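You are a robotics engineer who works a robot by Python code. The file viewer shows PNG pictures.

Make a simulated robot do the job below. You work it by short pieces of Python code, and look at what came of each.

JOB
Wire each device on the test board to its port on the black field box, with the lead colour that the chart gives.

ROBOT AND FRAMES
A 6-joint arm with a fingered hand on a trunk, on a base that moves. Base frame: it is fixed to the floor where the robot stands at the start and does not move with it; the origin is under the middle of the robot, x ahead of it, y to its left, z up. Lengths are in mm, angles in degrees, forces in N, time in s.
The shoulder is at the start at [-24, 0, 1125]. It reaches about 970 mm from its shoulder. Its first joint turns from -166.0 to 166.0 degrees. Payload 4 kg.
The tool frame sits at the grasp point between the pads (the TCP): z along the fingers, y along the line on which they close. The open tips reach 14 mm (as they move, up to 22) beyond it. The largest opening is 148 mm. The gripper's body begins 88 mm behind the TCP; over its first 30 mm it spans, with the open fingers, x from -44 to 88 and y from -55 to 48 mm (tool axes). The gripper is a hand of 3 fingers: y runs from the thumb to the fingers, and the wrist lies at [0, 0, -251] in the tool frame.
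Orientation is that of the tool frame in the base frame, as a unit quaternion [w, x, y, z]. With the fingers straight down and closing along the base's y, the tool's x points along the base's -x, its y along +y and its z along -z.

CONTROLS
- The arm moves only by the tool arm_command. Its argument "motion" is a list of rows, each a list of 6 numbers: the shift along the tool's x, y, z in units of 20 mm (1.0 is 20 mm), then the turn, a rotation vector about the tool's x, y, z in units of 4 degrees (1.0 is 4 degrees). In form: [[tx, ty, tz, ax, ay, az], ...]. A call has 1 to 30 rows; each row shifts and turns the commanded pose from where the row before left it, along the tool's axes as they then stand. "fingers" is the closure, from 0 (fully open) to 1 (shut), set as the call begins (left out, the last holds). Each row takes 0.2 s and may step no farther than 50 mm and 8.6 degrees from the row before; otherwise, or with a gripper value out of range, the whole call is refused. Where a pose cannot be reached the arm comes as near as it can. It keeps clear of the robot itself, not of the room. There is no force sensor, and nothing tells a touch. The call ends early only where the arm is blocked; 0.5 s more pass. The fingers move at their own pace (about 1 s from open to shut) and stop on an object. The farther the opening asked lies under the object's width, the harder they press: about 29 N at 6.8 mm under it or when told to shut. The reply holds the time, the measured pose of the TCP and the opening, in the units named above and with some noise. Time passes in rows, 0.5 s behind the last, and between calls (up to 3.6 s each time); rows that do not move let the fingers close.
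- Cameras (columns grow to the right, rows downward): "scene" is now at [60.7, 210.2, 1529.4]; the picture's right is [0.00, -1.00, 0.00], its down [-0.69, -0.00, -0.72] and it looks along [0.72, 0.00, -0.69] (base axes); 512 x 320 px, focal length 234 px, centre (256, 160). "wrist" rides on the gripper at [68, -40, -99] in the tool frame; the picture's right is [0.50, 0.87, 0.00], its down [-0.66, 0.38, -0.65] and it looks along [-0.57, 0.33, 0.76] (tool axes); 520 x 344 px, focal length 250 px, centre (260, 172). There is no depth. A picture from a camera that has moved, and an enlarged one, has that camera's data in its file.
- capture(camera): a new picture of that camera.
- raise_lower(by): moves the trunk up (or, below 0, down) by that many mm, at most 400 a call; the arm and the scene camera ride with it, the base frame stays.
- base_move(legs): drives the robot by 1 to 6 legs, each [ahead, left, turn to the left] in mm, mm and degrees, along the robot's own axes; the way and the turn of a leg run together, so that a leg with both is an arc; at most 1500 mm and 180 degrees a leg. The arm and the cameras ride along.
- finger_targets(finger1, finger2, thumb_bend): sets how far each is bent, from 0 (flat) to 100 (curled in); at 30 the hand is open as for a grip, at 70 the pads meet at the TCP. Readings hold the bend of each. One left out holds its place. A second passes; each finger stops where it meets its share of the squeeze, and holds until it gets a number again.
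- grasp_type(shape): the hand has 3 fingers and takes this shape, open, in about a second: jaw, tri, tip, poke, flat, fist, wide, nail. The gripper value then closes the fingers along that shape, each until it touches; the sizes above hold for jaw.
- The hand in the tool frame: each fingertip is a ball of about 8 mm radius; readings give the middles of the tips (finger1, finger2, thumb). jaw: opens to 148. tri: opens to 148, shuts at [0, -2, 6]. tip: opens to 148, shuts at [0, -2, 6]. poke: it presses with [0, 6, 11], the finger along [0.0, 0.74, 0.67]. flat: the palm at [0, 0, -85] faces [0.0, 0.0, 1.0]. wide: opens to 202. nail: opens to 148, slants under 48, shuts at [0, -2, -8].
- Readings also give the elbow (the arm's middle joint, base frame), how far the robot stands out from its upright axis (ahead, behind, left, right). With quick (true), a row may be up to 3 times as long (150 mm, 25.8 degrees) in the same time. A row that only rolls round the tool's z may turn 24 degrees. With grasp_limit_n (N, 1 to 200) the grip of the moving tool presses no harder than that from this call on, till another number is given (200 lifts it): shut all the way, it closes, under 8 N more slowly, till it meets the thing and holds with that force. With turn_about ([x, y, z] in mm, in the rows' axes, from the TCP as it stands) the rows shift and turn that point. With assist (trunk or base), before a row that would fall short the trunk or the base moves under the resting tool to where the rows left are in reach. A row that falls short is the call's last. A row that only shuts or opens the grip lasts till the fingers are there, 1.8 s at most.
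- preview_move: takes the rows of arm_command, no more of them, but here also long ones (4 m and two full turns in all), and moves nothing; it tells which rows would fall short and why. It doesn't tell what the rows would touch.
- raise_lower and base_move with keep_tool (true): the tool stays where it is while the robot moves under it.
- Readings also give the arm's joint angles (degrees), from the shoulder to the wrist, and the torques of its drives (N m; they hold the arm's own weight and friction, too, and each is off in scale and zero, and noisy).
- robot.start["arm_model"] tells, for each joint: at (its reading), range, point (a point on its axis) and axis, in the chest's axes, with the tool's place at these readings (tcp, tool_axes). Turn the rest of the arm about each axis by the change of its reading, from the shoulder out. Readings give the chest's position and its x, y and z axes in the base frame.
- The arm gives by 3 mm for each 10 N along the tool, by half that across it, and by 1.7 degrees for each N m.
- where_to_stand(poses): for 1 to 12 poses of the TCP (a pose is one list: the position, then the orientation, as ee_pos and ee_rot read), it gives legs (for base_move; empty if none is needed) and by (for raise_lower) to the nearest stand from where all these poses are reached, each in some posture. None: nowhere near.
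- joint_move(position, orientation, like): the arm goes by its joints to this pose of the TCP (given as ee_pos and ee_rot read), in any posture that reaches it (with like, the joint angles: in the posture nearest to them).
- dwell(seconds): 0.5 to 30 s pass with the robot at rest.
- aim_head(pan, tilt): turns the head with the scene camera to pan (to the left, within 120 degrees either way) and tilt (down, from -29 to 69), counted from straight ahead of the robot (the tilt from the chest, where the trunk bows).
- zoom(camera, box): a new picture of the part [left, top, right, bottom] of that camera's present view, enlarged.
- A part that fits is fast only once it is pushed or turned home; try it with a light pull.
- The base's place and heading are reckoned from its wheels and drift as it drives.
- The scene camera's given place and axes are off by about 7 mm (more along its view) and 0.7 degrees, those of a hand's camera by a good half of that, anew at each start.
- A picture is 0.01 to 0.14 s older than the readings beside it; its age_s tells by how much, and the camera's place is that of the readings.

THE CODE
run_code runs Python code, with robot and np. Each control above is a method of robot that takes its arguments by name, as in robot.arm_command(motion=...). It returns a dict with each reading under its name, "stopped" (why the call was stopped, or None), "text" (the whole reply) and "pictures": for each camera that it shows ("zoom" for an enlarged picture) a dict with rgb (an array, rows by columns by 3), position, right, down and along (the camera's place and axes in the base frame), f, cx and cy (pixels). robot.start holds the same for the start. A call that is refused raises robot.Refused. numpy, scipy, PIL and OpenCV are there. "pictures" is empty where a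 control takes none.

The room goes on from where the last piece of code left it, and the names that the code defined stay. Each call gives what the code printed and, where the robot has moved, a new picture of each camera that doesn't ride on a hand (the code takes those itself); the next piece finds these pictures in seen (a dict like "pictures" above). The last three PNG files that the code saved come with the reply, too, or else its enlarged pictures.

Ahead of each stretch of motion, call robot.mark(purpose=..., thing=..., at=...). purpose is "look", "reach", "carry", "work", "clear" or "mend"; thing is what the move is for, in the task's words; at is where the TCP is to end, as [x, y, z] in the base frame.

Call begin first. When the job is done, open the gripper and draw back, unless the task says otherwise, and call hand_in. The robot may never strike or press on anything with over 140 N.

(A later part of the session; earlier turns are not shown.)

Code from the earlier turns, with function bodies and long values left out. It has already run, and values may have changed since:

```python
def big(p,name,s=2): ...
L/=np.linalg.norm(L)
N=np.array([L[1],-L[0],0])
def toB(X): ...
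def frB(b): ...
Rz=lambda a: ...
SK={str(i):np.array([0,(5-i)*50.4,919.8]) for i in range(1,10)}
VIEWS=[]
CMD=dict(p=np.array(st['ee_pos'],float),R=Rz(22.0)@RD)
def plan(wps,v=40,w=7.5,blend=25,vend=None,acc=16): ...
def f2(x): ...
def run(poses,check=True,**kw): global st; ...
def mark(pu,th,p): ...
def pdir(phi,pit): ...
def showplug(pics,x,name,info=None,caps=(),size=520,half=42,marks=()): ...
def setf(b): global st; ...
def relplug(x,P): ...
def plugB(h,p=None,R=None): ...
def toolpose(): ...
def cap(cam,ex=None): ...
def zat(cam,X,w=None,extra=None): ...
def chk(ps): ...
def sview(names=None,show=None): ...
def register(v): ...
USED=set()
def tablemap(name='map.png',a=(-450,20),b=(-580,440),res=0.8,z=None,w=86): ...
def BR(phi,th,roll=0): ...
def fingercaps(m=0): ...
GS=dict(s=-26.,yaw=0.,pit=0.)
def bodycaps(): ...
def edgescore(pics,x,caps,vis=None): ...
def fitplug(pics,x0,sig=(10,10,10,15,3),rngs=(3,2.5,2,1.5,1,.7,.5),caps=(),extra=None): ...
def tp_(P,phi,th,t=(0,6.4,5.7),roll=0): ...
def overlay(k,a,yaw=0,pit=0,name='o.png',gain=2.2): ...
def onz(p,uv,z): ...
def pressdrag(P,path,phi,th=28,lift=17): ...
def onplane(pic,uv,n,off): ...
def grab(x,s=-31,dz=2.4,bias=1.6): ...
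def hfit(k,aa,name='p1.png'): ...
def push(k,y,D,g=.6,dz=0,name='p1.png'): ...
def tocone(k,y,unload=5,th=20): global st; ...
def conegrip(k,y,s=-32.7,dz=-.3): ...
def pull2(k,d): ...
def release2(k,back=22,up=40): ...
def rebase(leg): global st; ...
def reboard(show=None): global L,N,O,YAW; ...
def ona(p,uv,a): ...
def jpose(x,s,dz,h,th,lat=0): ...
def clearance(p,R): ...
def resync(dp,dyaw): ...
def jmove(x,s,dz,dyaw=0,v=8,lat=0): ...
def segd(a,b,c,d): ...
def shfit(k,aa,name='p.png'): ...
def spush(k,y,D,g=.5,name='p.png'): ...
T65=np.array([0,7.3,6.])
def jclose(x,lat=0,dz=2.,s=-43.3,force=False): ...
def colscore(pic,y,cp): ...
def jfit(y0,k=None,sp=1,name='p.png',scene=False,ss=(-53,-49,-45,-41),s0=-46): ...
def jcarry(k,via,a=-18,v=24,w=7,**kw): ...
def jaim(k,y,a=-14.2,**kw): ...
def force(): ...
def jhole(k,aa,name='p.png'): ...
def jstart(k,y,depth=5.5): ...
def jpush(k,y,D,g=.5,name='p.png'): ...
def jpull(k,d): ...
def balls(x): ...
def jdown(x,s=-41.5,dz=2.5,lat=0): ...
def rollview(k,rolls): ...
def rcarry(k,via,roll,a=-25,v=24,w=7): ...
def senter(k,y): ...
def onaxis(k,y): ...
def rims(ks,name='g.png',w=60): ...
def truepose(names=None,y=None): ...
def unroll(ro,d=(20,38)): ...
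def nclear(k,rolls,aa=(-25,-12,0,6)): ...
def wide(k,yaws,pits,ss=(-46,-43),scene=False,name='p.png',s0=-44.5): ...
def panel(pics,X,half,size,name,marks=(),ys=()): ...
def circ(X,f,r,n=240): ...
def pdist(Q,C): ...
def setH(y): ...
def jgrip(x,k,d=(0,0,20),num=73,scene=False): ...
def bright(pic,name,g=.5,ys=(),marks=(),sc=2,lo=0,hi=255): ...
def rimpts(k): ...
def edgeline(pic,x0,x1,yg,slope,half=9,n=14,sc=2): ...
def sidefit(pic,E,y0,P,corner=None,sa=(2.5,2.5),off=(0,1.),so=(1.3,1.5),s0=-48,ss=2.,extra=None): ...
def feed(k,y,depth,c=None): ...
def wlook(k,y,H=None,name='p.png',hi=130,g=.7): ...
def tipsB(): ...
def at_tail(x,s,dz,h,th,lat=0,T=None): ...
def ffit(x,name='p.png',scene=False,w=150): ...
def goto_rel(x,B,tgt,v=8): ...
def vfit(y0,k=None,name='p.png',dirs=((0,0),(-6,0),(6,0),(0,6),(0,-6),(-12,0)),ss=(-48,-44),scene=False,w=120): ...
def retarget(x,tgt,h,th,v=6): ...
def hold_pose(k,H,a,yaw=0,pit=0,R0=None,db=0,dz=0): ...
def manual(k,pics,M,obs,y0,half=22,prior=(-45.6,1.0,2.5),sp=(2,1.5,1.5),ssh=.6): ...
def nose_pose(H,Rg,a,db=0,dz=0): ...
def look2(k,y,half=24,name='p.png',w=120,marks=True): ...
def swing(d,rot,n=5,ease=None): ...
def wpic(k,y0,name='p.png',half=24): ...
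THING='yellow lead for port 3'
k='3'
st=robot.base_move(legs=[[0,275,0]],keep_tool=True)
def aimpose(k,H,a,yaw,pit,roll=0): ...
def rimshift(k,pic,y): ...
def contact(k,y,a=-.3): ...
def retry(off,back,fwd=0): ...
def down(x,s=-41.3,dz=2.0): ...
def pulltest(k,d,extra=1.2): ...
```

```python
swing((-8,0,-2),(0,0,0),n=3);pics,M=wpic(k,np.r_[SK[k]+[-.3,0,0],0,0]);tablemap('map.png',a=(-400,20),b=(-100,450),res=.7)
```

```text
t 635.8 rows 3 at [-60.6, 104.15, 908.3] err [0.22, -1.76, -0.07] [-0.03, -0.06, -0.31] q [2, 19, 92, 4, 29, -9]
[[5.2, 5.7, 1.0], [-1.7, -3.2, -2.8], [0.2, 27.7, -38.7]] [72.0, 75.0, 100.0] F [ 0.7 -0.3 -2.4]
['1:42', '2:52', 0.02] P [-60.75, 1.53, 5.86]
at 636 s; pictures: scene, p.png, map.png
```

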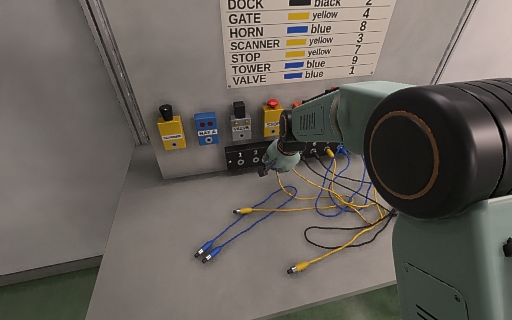

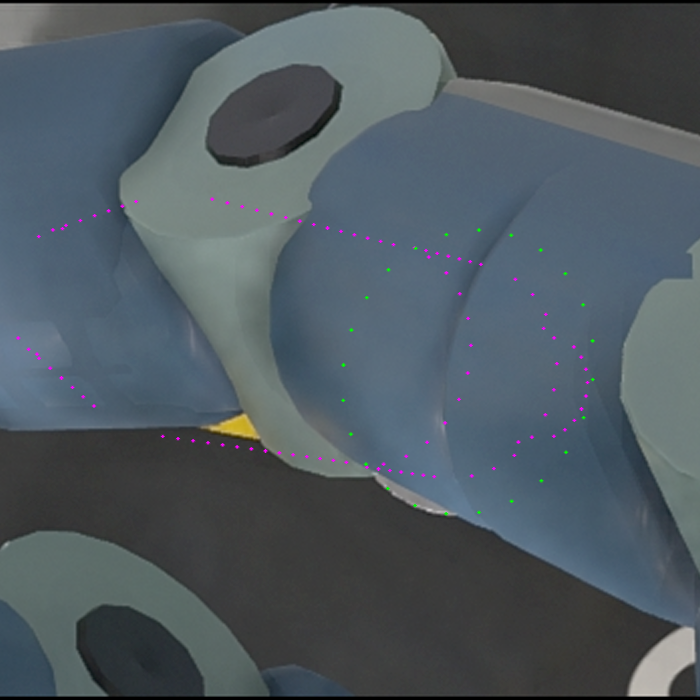

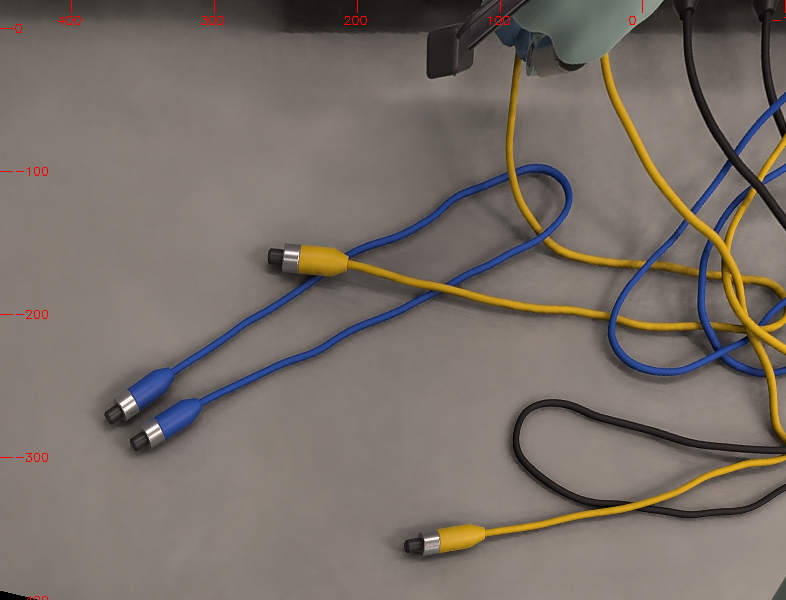

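```python
USED.add('3')
def sfit2(x0,name='p.png',pits=(-.5,-6),spread=3):
    n=len(VIEWS);exs=None
    if sview([q for q in SK if q not in USED]): exs,_=register(VIEWS[-1])
    del VIEWS[n:]
    X=frB(np.r_[x0[:2],858])-20*pdir(x0[2],0);pics=[zat('scene',X,56,exs)];cp=fingercaps(-1)+bodycaps();C=[]
    for u in (-1,0,1):
        for v in (-1,1):
            for pt in pits:
                y,inf=fitplug(pics,np.r_[np.r_[x0[:2],857.2]+Rz(x0[2])@[u*spread,v*spread*.5,0],x0[2],pt],sig=(8,8,.3,12,10),caps=cp,rngs=(3,2,1,.6));C.append((edgescore(pics,y,cp)[0],y))
    C.sort(key=lambda c:-c[0]);y=C[0][1];showplug(pics,y,name,caps=cp,size=520,half=50);print(f2(y),[round(c[0]) for c in C[:4]],'tail',f2(toB(frB(y[:3])-44*pdir(*y[3:5]))));return y
x=sfit2((-160,252,85))
```

```text
[-162.63, 251.78, 857.31, 80.38, -4.68] [3625, 3624, 3621, 3620] tail [-169.96, 208.54, 860.9]
at 636 s; pictures: p.png
```

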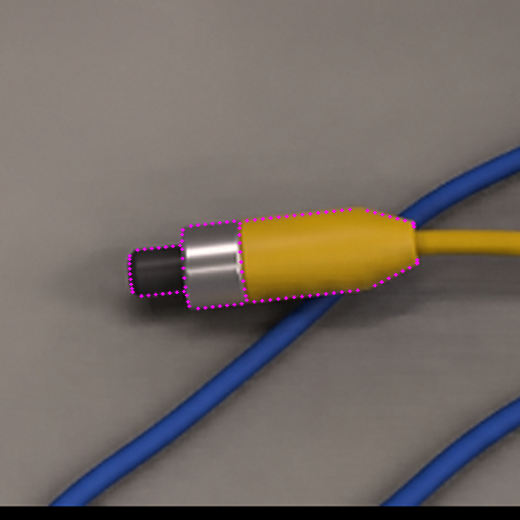

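```python
mark('clear',THING,CMD['p']+[0,0,35]-25*N);setf([66,66,None]);THING='yellow lead for SCANNER';k='SCANNER'
pg,Rg=at_tail(x,-41.3,2.2,x[3],24,T=T65);mark('reach',THING,pg)
ps=plan([tp_((-66,108,935),8,27,T65),tp_((-135,170,935),55,26,T65),(pg+[0,0,32],Rg),(pg+[0,0,15],Rg)],v=28,w=8,blend=16);chk(ps);run(ps)
def ffit(x,name='p.png',scene=True,w=150,sig=(3,3,.4,5,5)):
    p,R,ex,ks=truepose();X=frB(x[:3])-20*pdir(*x[3:5]);pics=[zat('wrist',X,w,ex)];cp=fingercaps(-.8)+bodycaps()
    if scene:
        n=len(VIEWS);exs=None
        if sview([q for q in SK if q not in USED]): exs,_=register(VIEWS[-1])
        del VIEWS[n:];pics.append(zat('scene',X,60,exs))
    y,inf=fitplug(pics,x,sig=sig,caps=cp,rngs=(2.5,1.5,1,.6));showplug(pics,y,name,caps=cp,size=480,half=40)
    GS['B']=relplug(y,p+np.array(st['fingertips'])[:2]@R.T)
    print(ks,f2(y),'inl %d/%d'%(inf['inl'],inf['n']),'balls',GS['B'].round(1).tolist(),'hand-cmd',f2(toB(p)-toB(CMD['p'])));return y
x1=ffit(x);z=zat('scene',frB(SK['3'])-15*N,50);bright(z,'s.png',g=.8)
```

```text
bend [66.0, 66.0, 100.0] tips [[12.8, 6.6, 5.3], [-13.3, 7.3, 6.1], [-0.3, 27.7, -38.7]] 
q min [1, 13, 93, 6, 31, -100, 0] max [5, 19, 97, 31, 54, -12, 0]
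t 640.1 rows 13 at [-172.17, 201.85, 878.0] err [-0.92, -0.43, -1.75] [-0.2, 0.07, -0.19] q [1, 19, 97, 30, 53, -100]
[] [-162.83, 251.97, 857.4, 81.26, -3.35] inl 99/99 balls [[-43.6, 14.0, 16.5], [-43.1, -12.1, 16.1]] hand-cmd [-0.92, -0.43, -1.75]
at 640 s; pictures: scene, p.png, s.png
```

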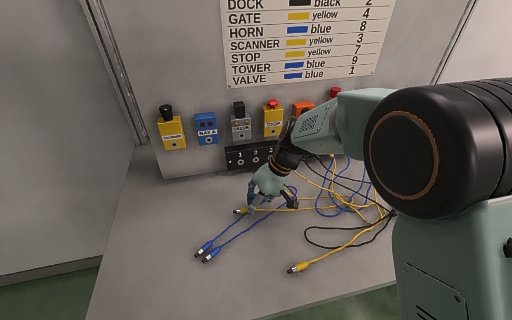

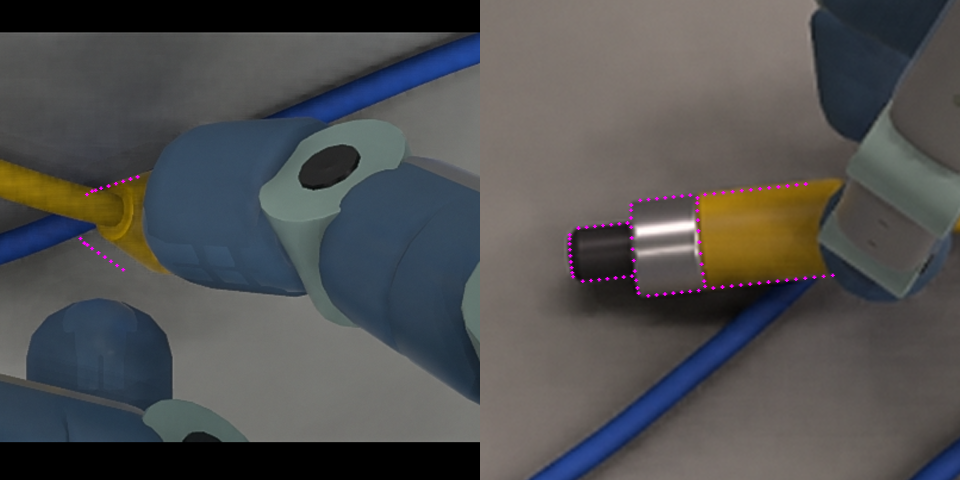

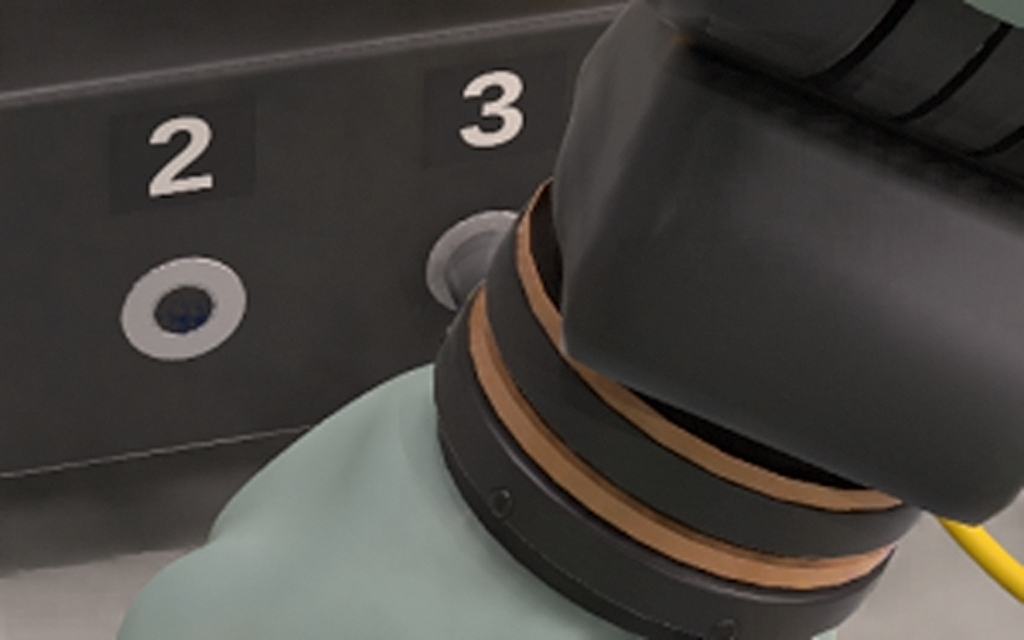

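```python
x2=ffit(np.r_[x1[:3]+[0,3,0],x1[3:]],scene=False,sig=(4,4,.2,.5,.5),name='p1.png')
```

```text
[] [-164.29, 254.59, 857.4, 81.33, -3.37] inl 18/18 balls [[-46.0, 12.2, 16.4], [-45.5, -13.9, 15.9]] hand-cmd [-0.92, -0.43, -1.75]
at 640 s; pictures: p1.png
```

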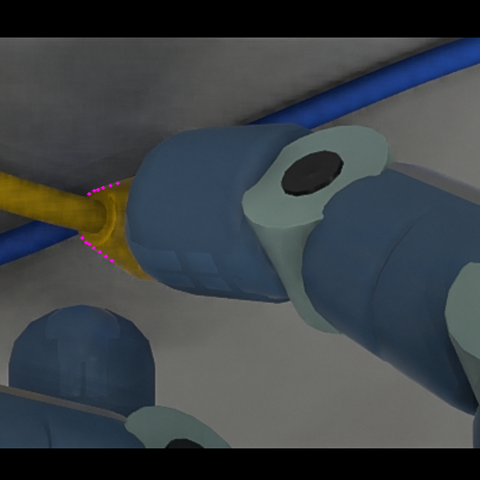

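```python
GS['tq']=np.array(st['joint torques']);goto_rel(x2,GS['B'].mean(0),(-41.5,0,2.0),v=7);x3=ffit(x2,scene=False,sig=(3,3,.3,3,3));print(force());bright(cap('wrist'),'w.png',g=.8)
```

```text
t 641.1 rows 3 at [-171.37, 203.04, 864.1] err [-0.07, -1.61, -1.3] [-0.05, 0.04, -0.22] q [1, 20, 98, 31, 51, -101]
[] [-159.02, 257.68, 857.53, 80.95, 0.29] inl 33/36 balls [[-46.5, 16.5, 5.2], [-45.9, -9.6, 4.8]] hand-cmd [-0.07, -1.61, -1.3]
[-0.2  0.4 -0.4]
at 641 s; pictures: scene, p.png, w.png
```

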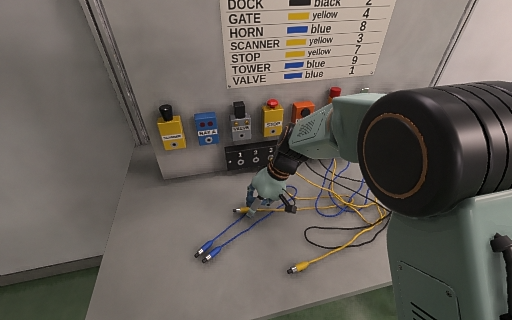

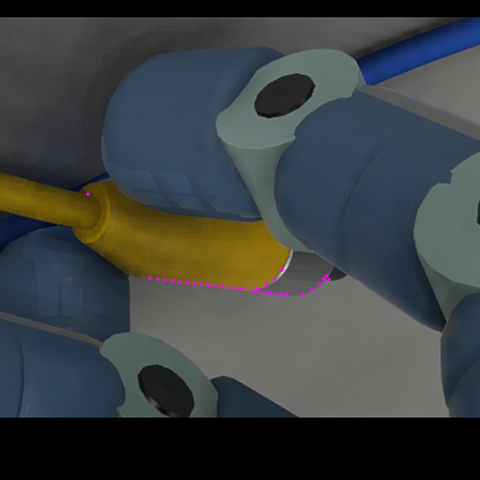

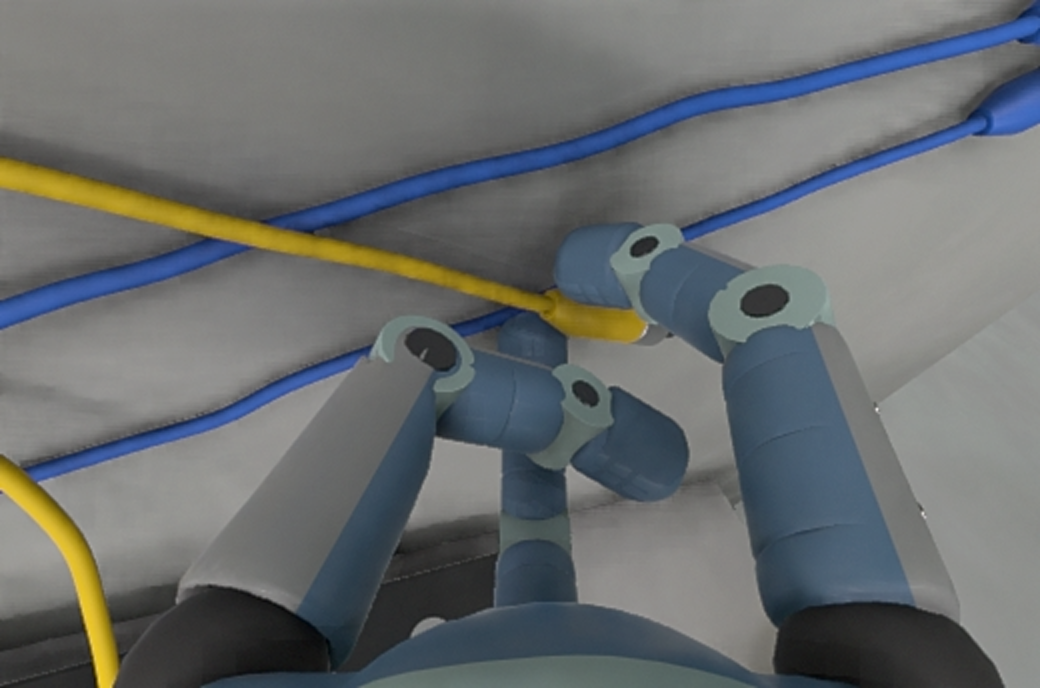

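```python
xs=sfit2((x1[0],x1[1],81),name='p1.png',pits=(-3.5,),spread=1.5)
x3=ffit(np.r_[x2[:2],857.4,81.2,-3.5],scene=False,sig=(4,4,.1,.3,.3))
```

```text
[-158.86, 252.15, 857.26, 80.6, 0.92] [2533, 2531, 2531, 1665] tail [-166.05, 208.75, 856.56]
[] [-160.35, 256.43, 857.41, 80.99, -3.27] inl 24/28 balls [[-45.3, 15.4, 2.6], [-44.7, -10.7, 2.1]] hand-cmd [-0.07, -1.61, -1.3]
at 641 s; pictures: p1.png, p.png
```

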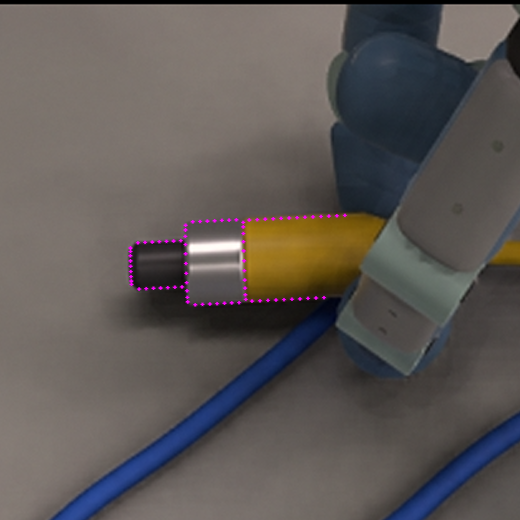

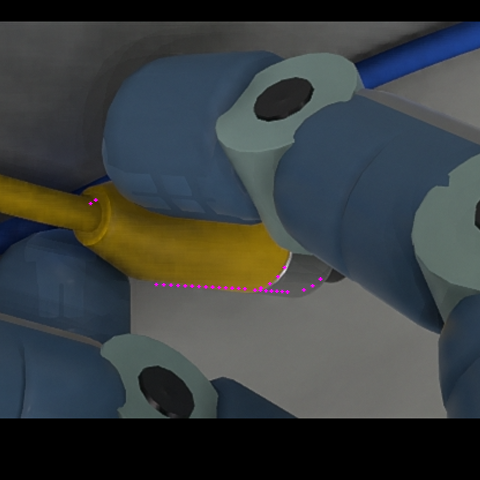

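```python
n=len(VIEWS);ob=sview([q for q in SK if q not in USED]);exs,r_=register(VIEWS[-1]);del VIEWS[n:];print(list(ob),exs.round(2),r_)
X=frB(xs[:3])-35*pdir(xs[3],0); pics=[zat('wrist',X,130),zat('scene',X,50,exs)]; M=panel(pics,X,36,600,'p.png',ys=[np.r_[xs[:2],857.3,81,-.5]],marks=list(tipsB())); print(balls(np.r_[xs[:2],857.3,81,-.5]),st['ee_pos'],toolpose()[0],st['robot x, y, heading'])
```

```text
['1', '2', 'SCANNER', 'BAYA', 'VALVE', 'STOP'] [-0.   0.2 -0.1  0.  -0.  -0. ] 0.03256291591337776
[[-41.1  17.5   4.9]
 [-40.5  -8.6   4.4]] [443.6, 501.5, 864.1] [443.2 502.5 864.7] [6.1, 231.9, 22.1]
at 641 s; pictures: p.png
```

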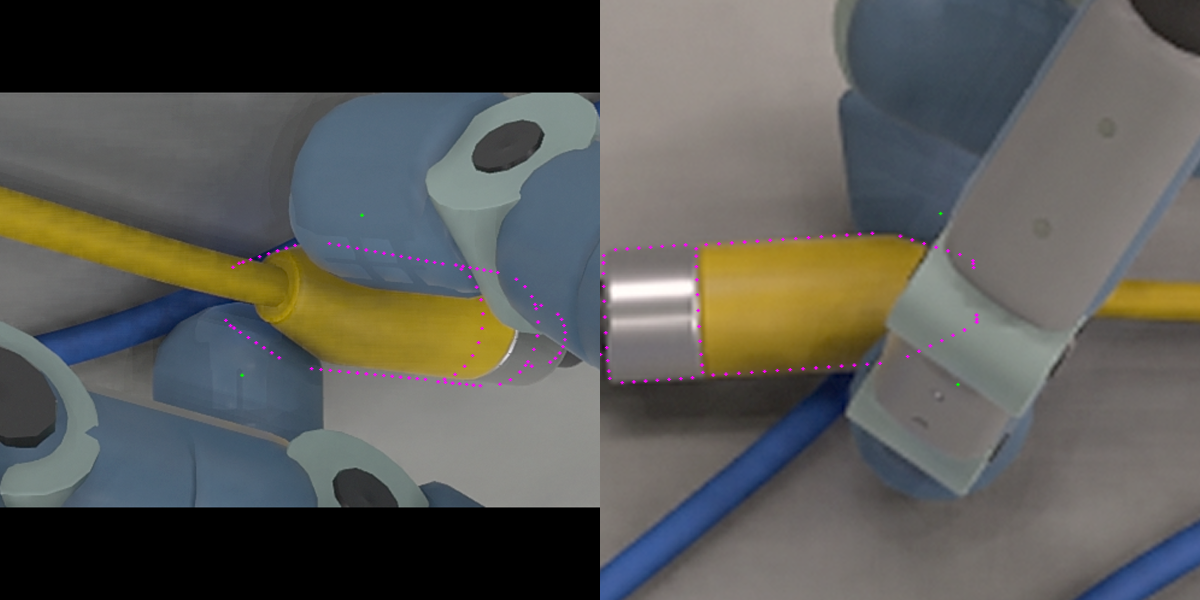

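```python
cp=fingercaps(-.8)+bodycaps();C=[]
for dz in (0,3,6):
    for db in (0,2):
        y,inf=fitplug(pics,np.r_[xs[0]-.8*dz,xs[1]+db,857.3+dz,81,0],sig=(5,5,5,5,5),caps=cp,rngs=(3,2,1.2,.7));C.append((edgescore(pics,y,cp)[0],y,inf))
C.sort(key=lambda c:-c[0]);print([(round(c[0]),f2(c[1]),c[2]['inl'],c[2]['n']) for c in C]);y=C[0][1];M=panel(pics,X,36,600,'p.png',ys=[y]);print(balls(y))
y,inf=fitplug(pics[:1],np.r_[x3[:4],0],sig=(8,8,8,8,8),caps=cp,rngs=(3,2,1.2,.7,.5));print(f2(y),inf['sd'].round(1),balls(y))
```

```text
[(3558, [-156.09, 251.86, 853.96, 80.78, 1.12], 110, 119), (2947, [-161.3, 252.28, 860.46, 79.52, 0.03], 97, 117), (2935, [-161.36, 252.23, 860.51, 79.17, -0.44], 99, 118), (2935, [-161.36, 252.23, 860.51, 79.17, -0.45], 97, 118), (2932, [-161.36, 252.24, 860.53, 79.17, -0.44], 99, 118), (2897, [-161.21, 252.29, 860.35, 79.66, 0.15], 97, 118)]
[[-41.1  20.2   9.4]
 [-40.4  -5.9   8.9]]
[-162.56, 253.08, 860.62, 80.26, -0.05] [0.7 1.  0.5 0.9 1. ] [[-41.6  13.2   1.9]
 [-40.7 -12.9   1.4]]
at 641 s; pictures: p.png
```

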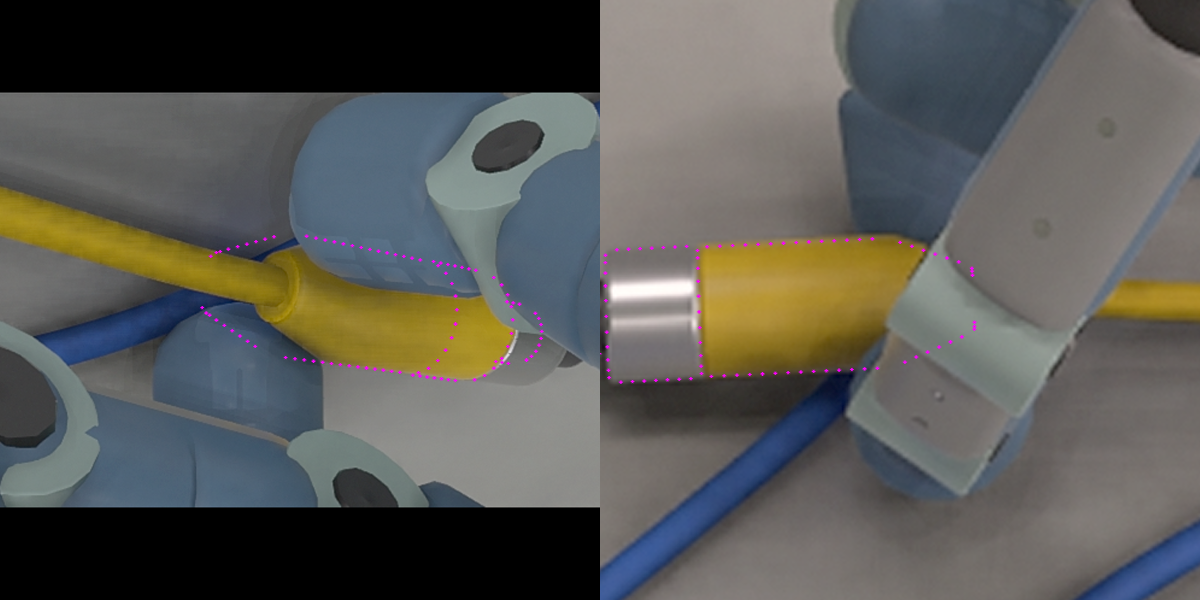

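```python
x3=y.copy()
def grip(x,k,d=(0,0,20),scene=True):
    setf([100,100,None]);print('F',force());mark('carry',THING,frB(SK[k]+[-62,0,0]));p,R=toolpose();xx=np.r_[x[:4],x[4]-1.5];H=((frB(xx[:3])-p)@R,pdir(*xx[3:5])@R)
    run(plan([(CMD['p']+d[0]*N+d[1]*L+[0,0,d[2]],CMD['R'])],v=9));p,R=toolpose()
    return vfit(plugB(H,p,R),dirs=((0,0),(0,-7),(7,0),(-7,0),(-10,-8)),ss=(-46,),scene=scene)
y=grip(x3,k,d=(0,3,22));bright(cap('wrist'),'w.png',g=.8)
```

```text
bend [73.0, 71.0, 100.0] tips [[6.1, -1.5, 1.8], [-8.7, 0.9, 3.9], [-0.3, 27.6, -40.1]] 
F [-0.6 -0.8 -1.7]
t 643.2 rows 3 at [-170.92, 205.77, 886.9] err [0.11, -2.78, -0.64] [-0.25, 0.06, -0.32] q [1, 18, 96, 30, 53, -99]
[] sc [693, 671, -444, -471] inl 52/55 sd [0.43, 0.19, 0.48, 1.01, 1.06] balls [[-47.8, 5.4, 3.8], [-42.1, -10.1, 2.3]] in hand: yaw -7.3 tilt 33.1 | ang [72.7, -9.3] [-159.06, 249.3, 874.58] [[6.9, -1.1, 1.0], [-9.2, 0.9, 4.5]] [73.0, 71.0, 100.0]
at 643 s; pictures: scene, p.png, w.png
```

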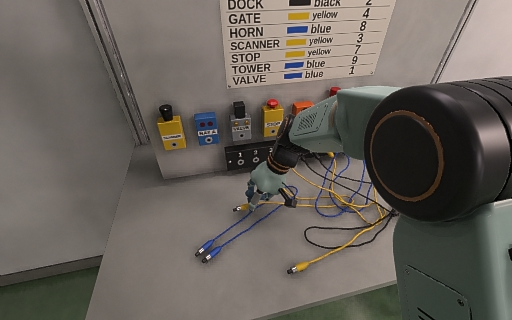

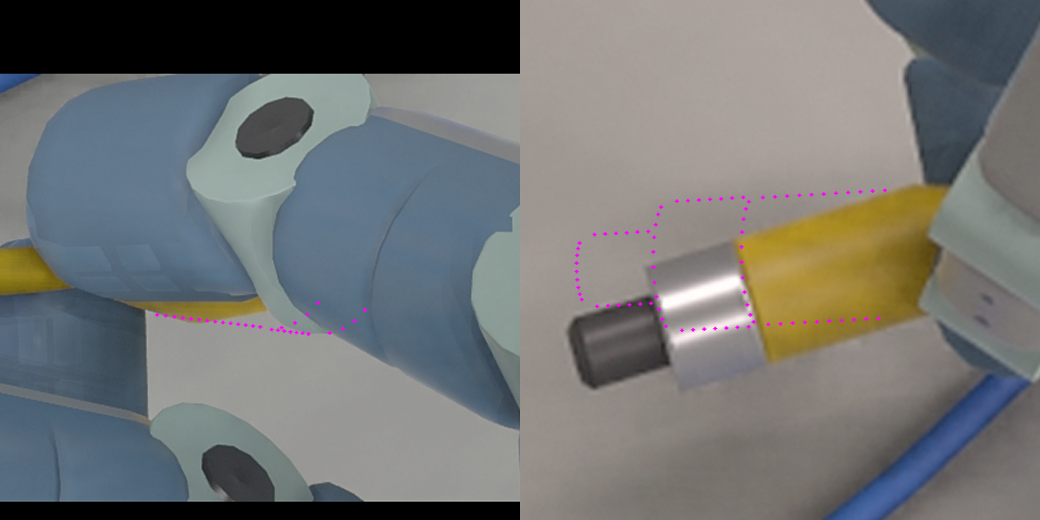

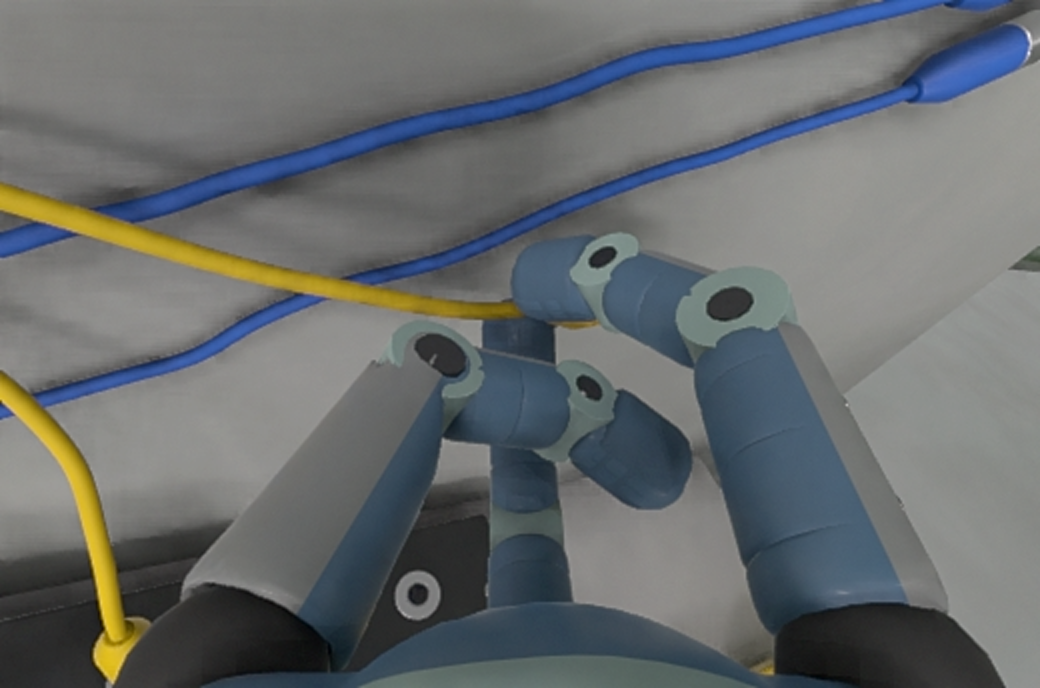

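```python
y=vfit(np.r_[y[0]-12,y[1],y[2],93,-8],dirs=((0,0),(0,-7),(0,7),(4,0)),ss=(-47,),scene=True);print(toB(cap('scene')['position']))
rollview(k,(-60,-45,-30,-15,0,30,60,75))
```

```text
[] sc [2526, 2523, 2522, 2520] inl 89/89 sd [0.44, 0.17, 0.51, 0.82, 0.98] balls [[-45.9, 8.0, 1.7], [-46.3, -8.4, -0.8]] in hand: yaw 13.5 tilt 29.4 | ang [93.6, -5.5] [-173.01, 252.46, 879.92] [[6.9, -1.1, 1.0], [-9.2, 0.9, 4.5]] [73.0, 71.0, 100.0]
[-599.4  295.2 1401. ]
-60 [5, 1, -2, -8] [-45.0, 67.0, 12.0, 102.0, -103.0, -151.0] 3.7 wrist [-184.0, 606.0, 1094.0] body [-124.0, 504.0, 1051.0] cam [-137.0, 515.0, 963.0]
-45 [-2, -5, -8, -8] [-44.0, 57.0, 25.0, 115.0, -97.0, -140.0] 0.0 wrist [-184.0, 577.0, 1144.0] body [-124.0, 490.0, 1077.0] cam [-137.0, 523.0, 994.0]
-30 [-9, -7, -6, -4] [-42.0, 46.0, 39.0, 127.0, -87.0, -130.0] 0.0 wrist [-184.0, 536.0, 1186.0] body [-124.0, 469.0, 1097.0] cam [-137.0, 522.0, 1027.0]
-15 [2, 2, 2, 0] [-38.0, 37.0, 50.0, -42.0, 75.0, 55.0] 0.0 wrist [-184.0, 485.0, 1215.0] body [-124.0, 443.0, 1112.0] cam [-137.0, 513.0, 1058.0]
0 [-2, -1, 0, 1] [-34.0, 30.0, 60.0, -31.0, 62.0, 56.0] 0.0 wrist [-184.0, 429.0, 1230.0] body [-124.0, 415.0, 1120.0] cam [-137.0, 496.0, 1085.0]
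30 [-20, -16, -11, -12] [-23.0, 20.0, 78.0, 6.0, 37.0, 39.0] 0.0 wrist [-184.0, 314.0, 1214.0] body [-124.0, 357.0, 1112.0] cam [-137.0, 445.0, 1123.0]
60 [-5, -4, -4, -5] [-13.0, 19.0, 91.0, 74.0, 35.0, -14.0] 0.0 wrist [-184.0, 222.0, 1144.0] body [-124.0, 311.0, 1077.0] cam [-137.0, 381.0, 1130.0]
75 [-8, -8, -9, -8] [-9.0, 22.0, 95.0, 98.0, 46.0, -31.0] 0.0 wrist [-184.0, 193.0, 1093.0] body [-124.0, 296.0, 1051.0] cam [-137.0, 350.0, 1121.0]
at 643 s; pictures: p.png
```

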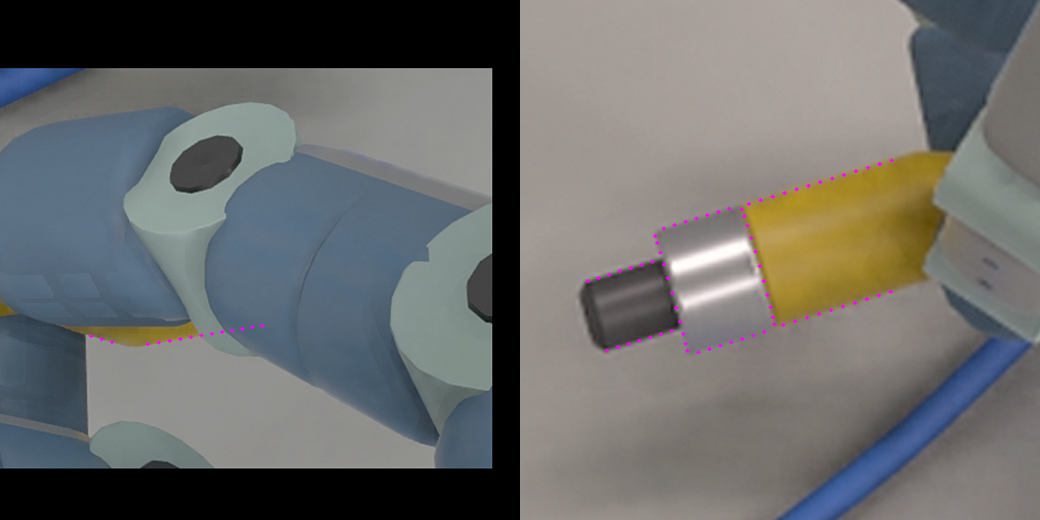

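```python
H=GS['H'];TJ=np.array(st['fingertips'])[:2].mean(0)
ps=plan([tp_(P,ph,th,TJ) for P,ph,th in [((-160,250,918),76,22),((-125,375,975),68,15)]],v=22,w=6,blend=20);chk(ps);run(ps);print(st['fingertips'],st['bend']);big(cap('scene'),'s.png');bright(cap('wrist'),'w.png',g=.8)
```

```text
q min [-22, 17, 68, 7, 54, -96, 0] max [-1, 25, 96, 29, 66, -49, 0]
t 645.8 rows 11 at [-125.51, 372.87, 975.3] err [0.79, -1.67, -1.31] [0.04, 0.08, -0.05] q [-22, 25, 68, 7, 66, -49]
[[5.4, -1.6, 0.8], [-9.8, -0.2, 4.0], [-0.3, 27.6, -40.1]] [73.0, 71.0, 100.0]
at 648 s; pictures: scene, s.png, w.png
```

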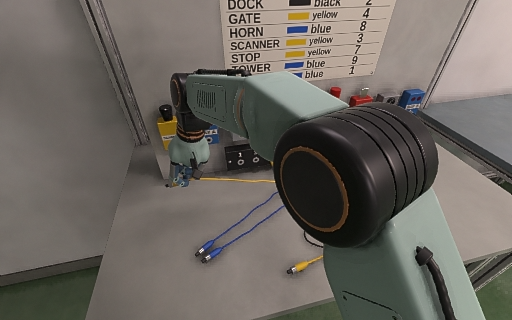

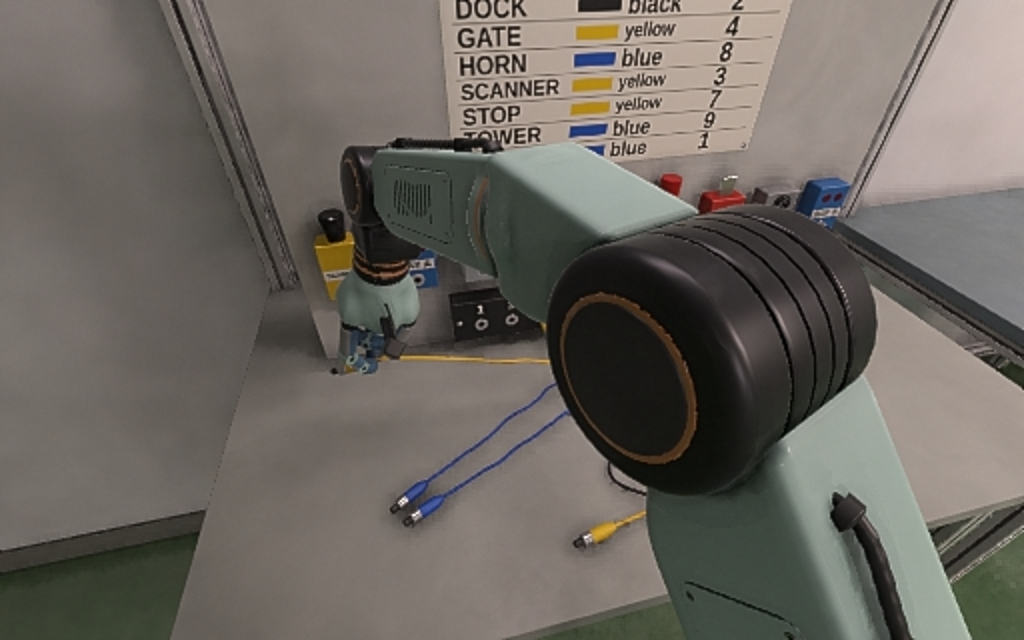

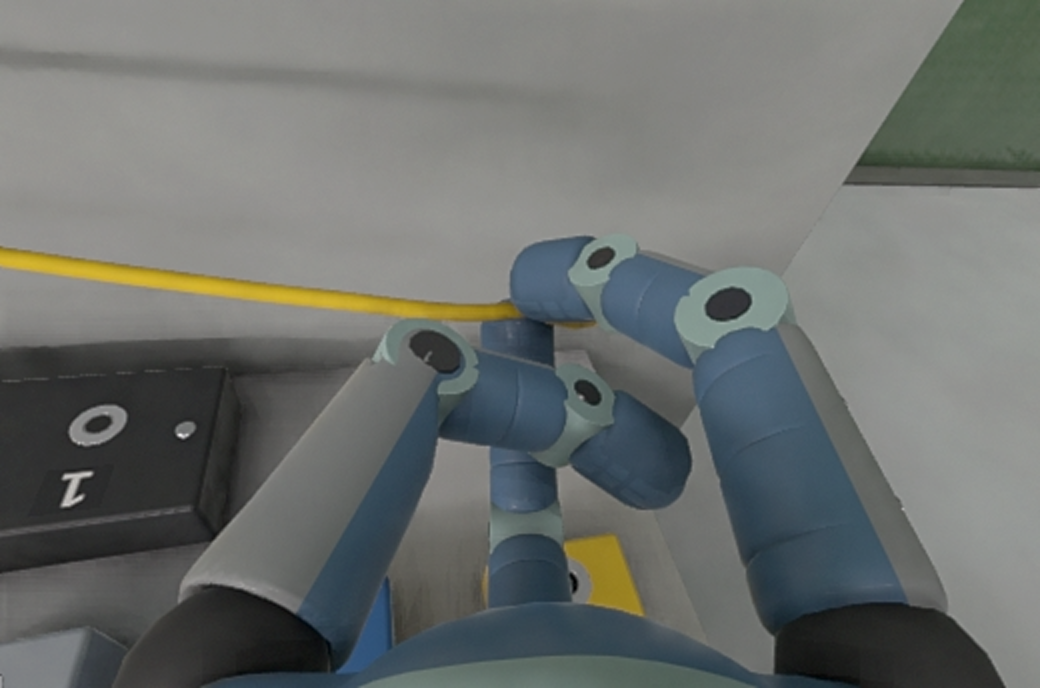

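```python
GS['tq']=np.array(st['joint torques']);print(st['joint torques'])
for P,ph,th in [((-118,408,995),66,24),((-112,440,1012),62,28)]:
    run(plan([tp_(P,ph,th,TJ)],v=12,w=4));print(st['fingertips'],st['bend'],st['joint torques'],force())
    if abs(st['joint torques'][0]-GS['tq'][0])>2.5: break
big(cap('scene'),'s.png');bright(cap('wrist'),'w.png',g=.8)
```

```text
[-1.72, -21.38, -0.81, -8.27, 0.51, -0.3, 0.04]
t 649.4 rows 4 at [-118.43, 404.51, 995.5] err [1.09, -3.11, -1.16] [0.04, -0.05, -0.01] q [-22, 23, 71, 14, 59, -51]
[[5.4, -1.6, 0.8], [-9.8, -0.2, 4.0], [-0.3, 27.6, -40.1]] [73.0, 71.0, 100.0] [-1.98, -20.48, -0.9, -8.49, 0.67, -0.4, 0.04] [ 0.5  1.1 -0.7]
t 650.9 rows 4 at [-112.07, 436.53, 1012.1] err [1.58, -2.78, -1.9] [0.23, 0.26, 0.02] q [-24, 23, 69, 15, 56, -45]
[[5.3, -2.5, 1.4], [-9.8, -0.2, 4.0], [-0.3, 27.6, -40.1]] [73.0, 71.0, 100.0] [-2.47, -21.23, -0.87, -8.6, 0.65, -0.5, 0.05] [ 0.6  1.2 -0.1]
at 651 s; pictures: scene, s.png, w.png
```

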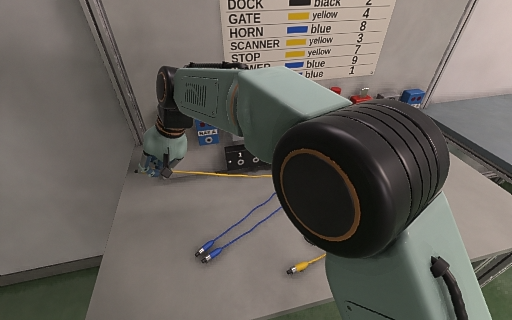

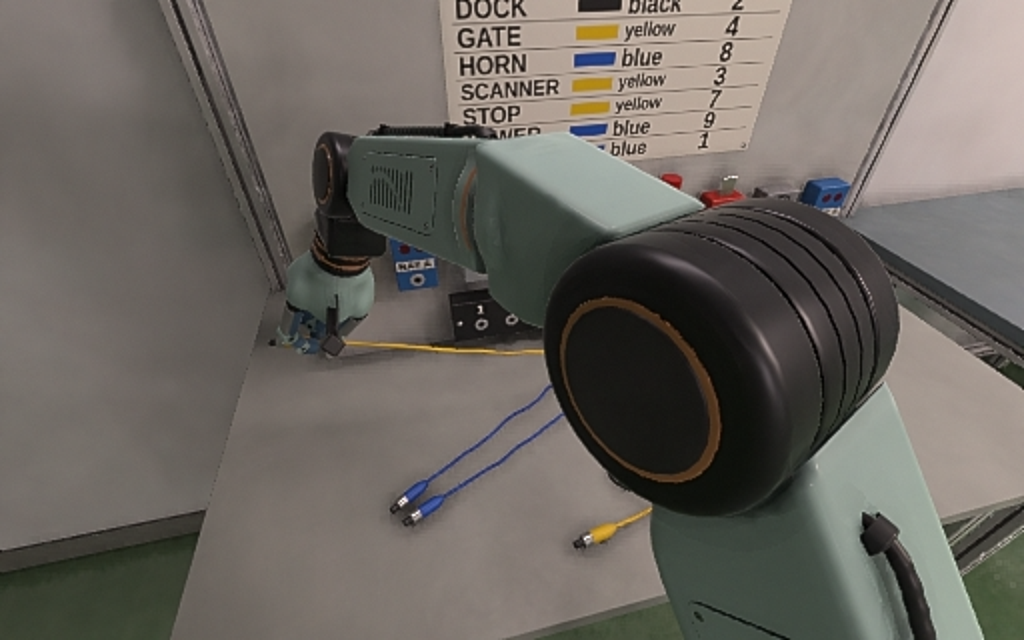

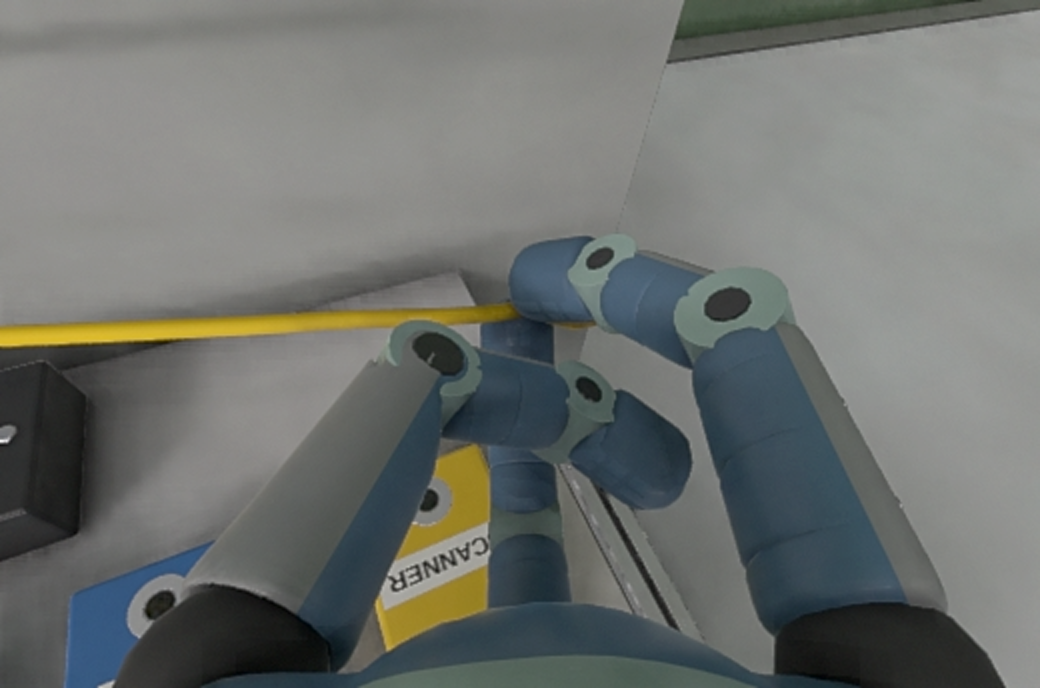

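```python
Rg=BR(-5,21,-6);f=(Rg@H[1])@Rz(YAW);print(np.degrees(np.arctan2(f[1],f[0])),np.degrees(np.arcsin(f[2])))
pg=frB(SK[k]+[-15,-3,0])-Rg@(H[0]+10.9*H[1]);ps=plan([tp_((-104,452,1016),52,28,TJ),tp_((-88,415,1016),15,24,TJ,-3),(pg,Rg)],v=16,w=6,blend=14);chk(ps);run(ps);p,R=toolpose();print(st['fingertips'],st['bend'],st['joint torques'])
y0=plugB(H,p,R);pics,M=look2(k,y0,half=36);bright(cap('wrist'),'w.png',g=.8);z=zat('scene',frB(SK[k])-45*N,80);bright(z,'s.png',g=.8)
```

```text
7.694452883580191 -9.575321454099228
q min [-33, 23, 49, -24, 52, -39, 0] max [-26, 34, 69, 12, 75, 39, 0]
t 654.6 rows 13 at [-71.26, 389.16, 1018.5] err [0.78, -1.73, -2.33] [0.13, 0.08, -0.27] q [-32, 34, 49, -24, 74, 39]
[[5.3, -2.5, 1.4], [-10.0, 1.5, 3.6], [-0.3, 27.6, -40.1]] [73.0, 70.0, 100.0] [-2.52, -23.14, -0.88, -8.18, -0.42, -0.29, 0.12]
['VALVE:42', 0.01] ring [-24.86, -6.36, -0.57] [ 7.4 -9.6] nose [-14.11, -4.95, -2.41]
at 655 s; pictures: scene, p.png, w.png, s.png
```

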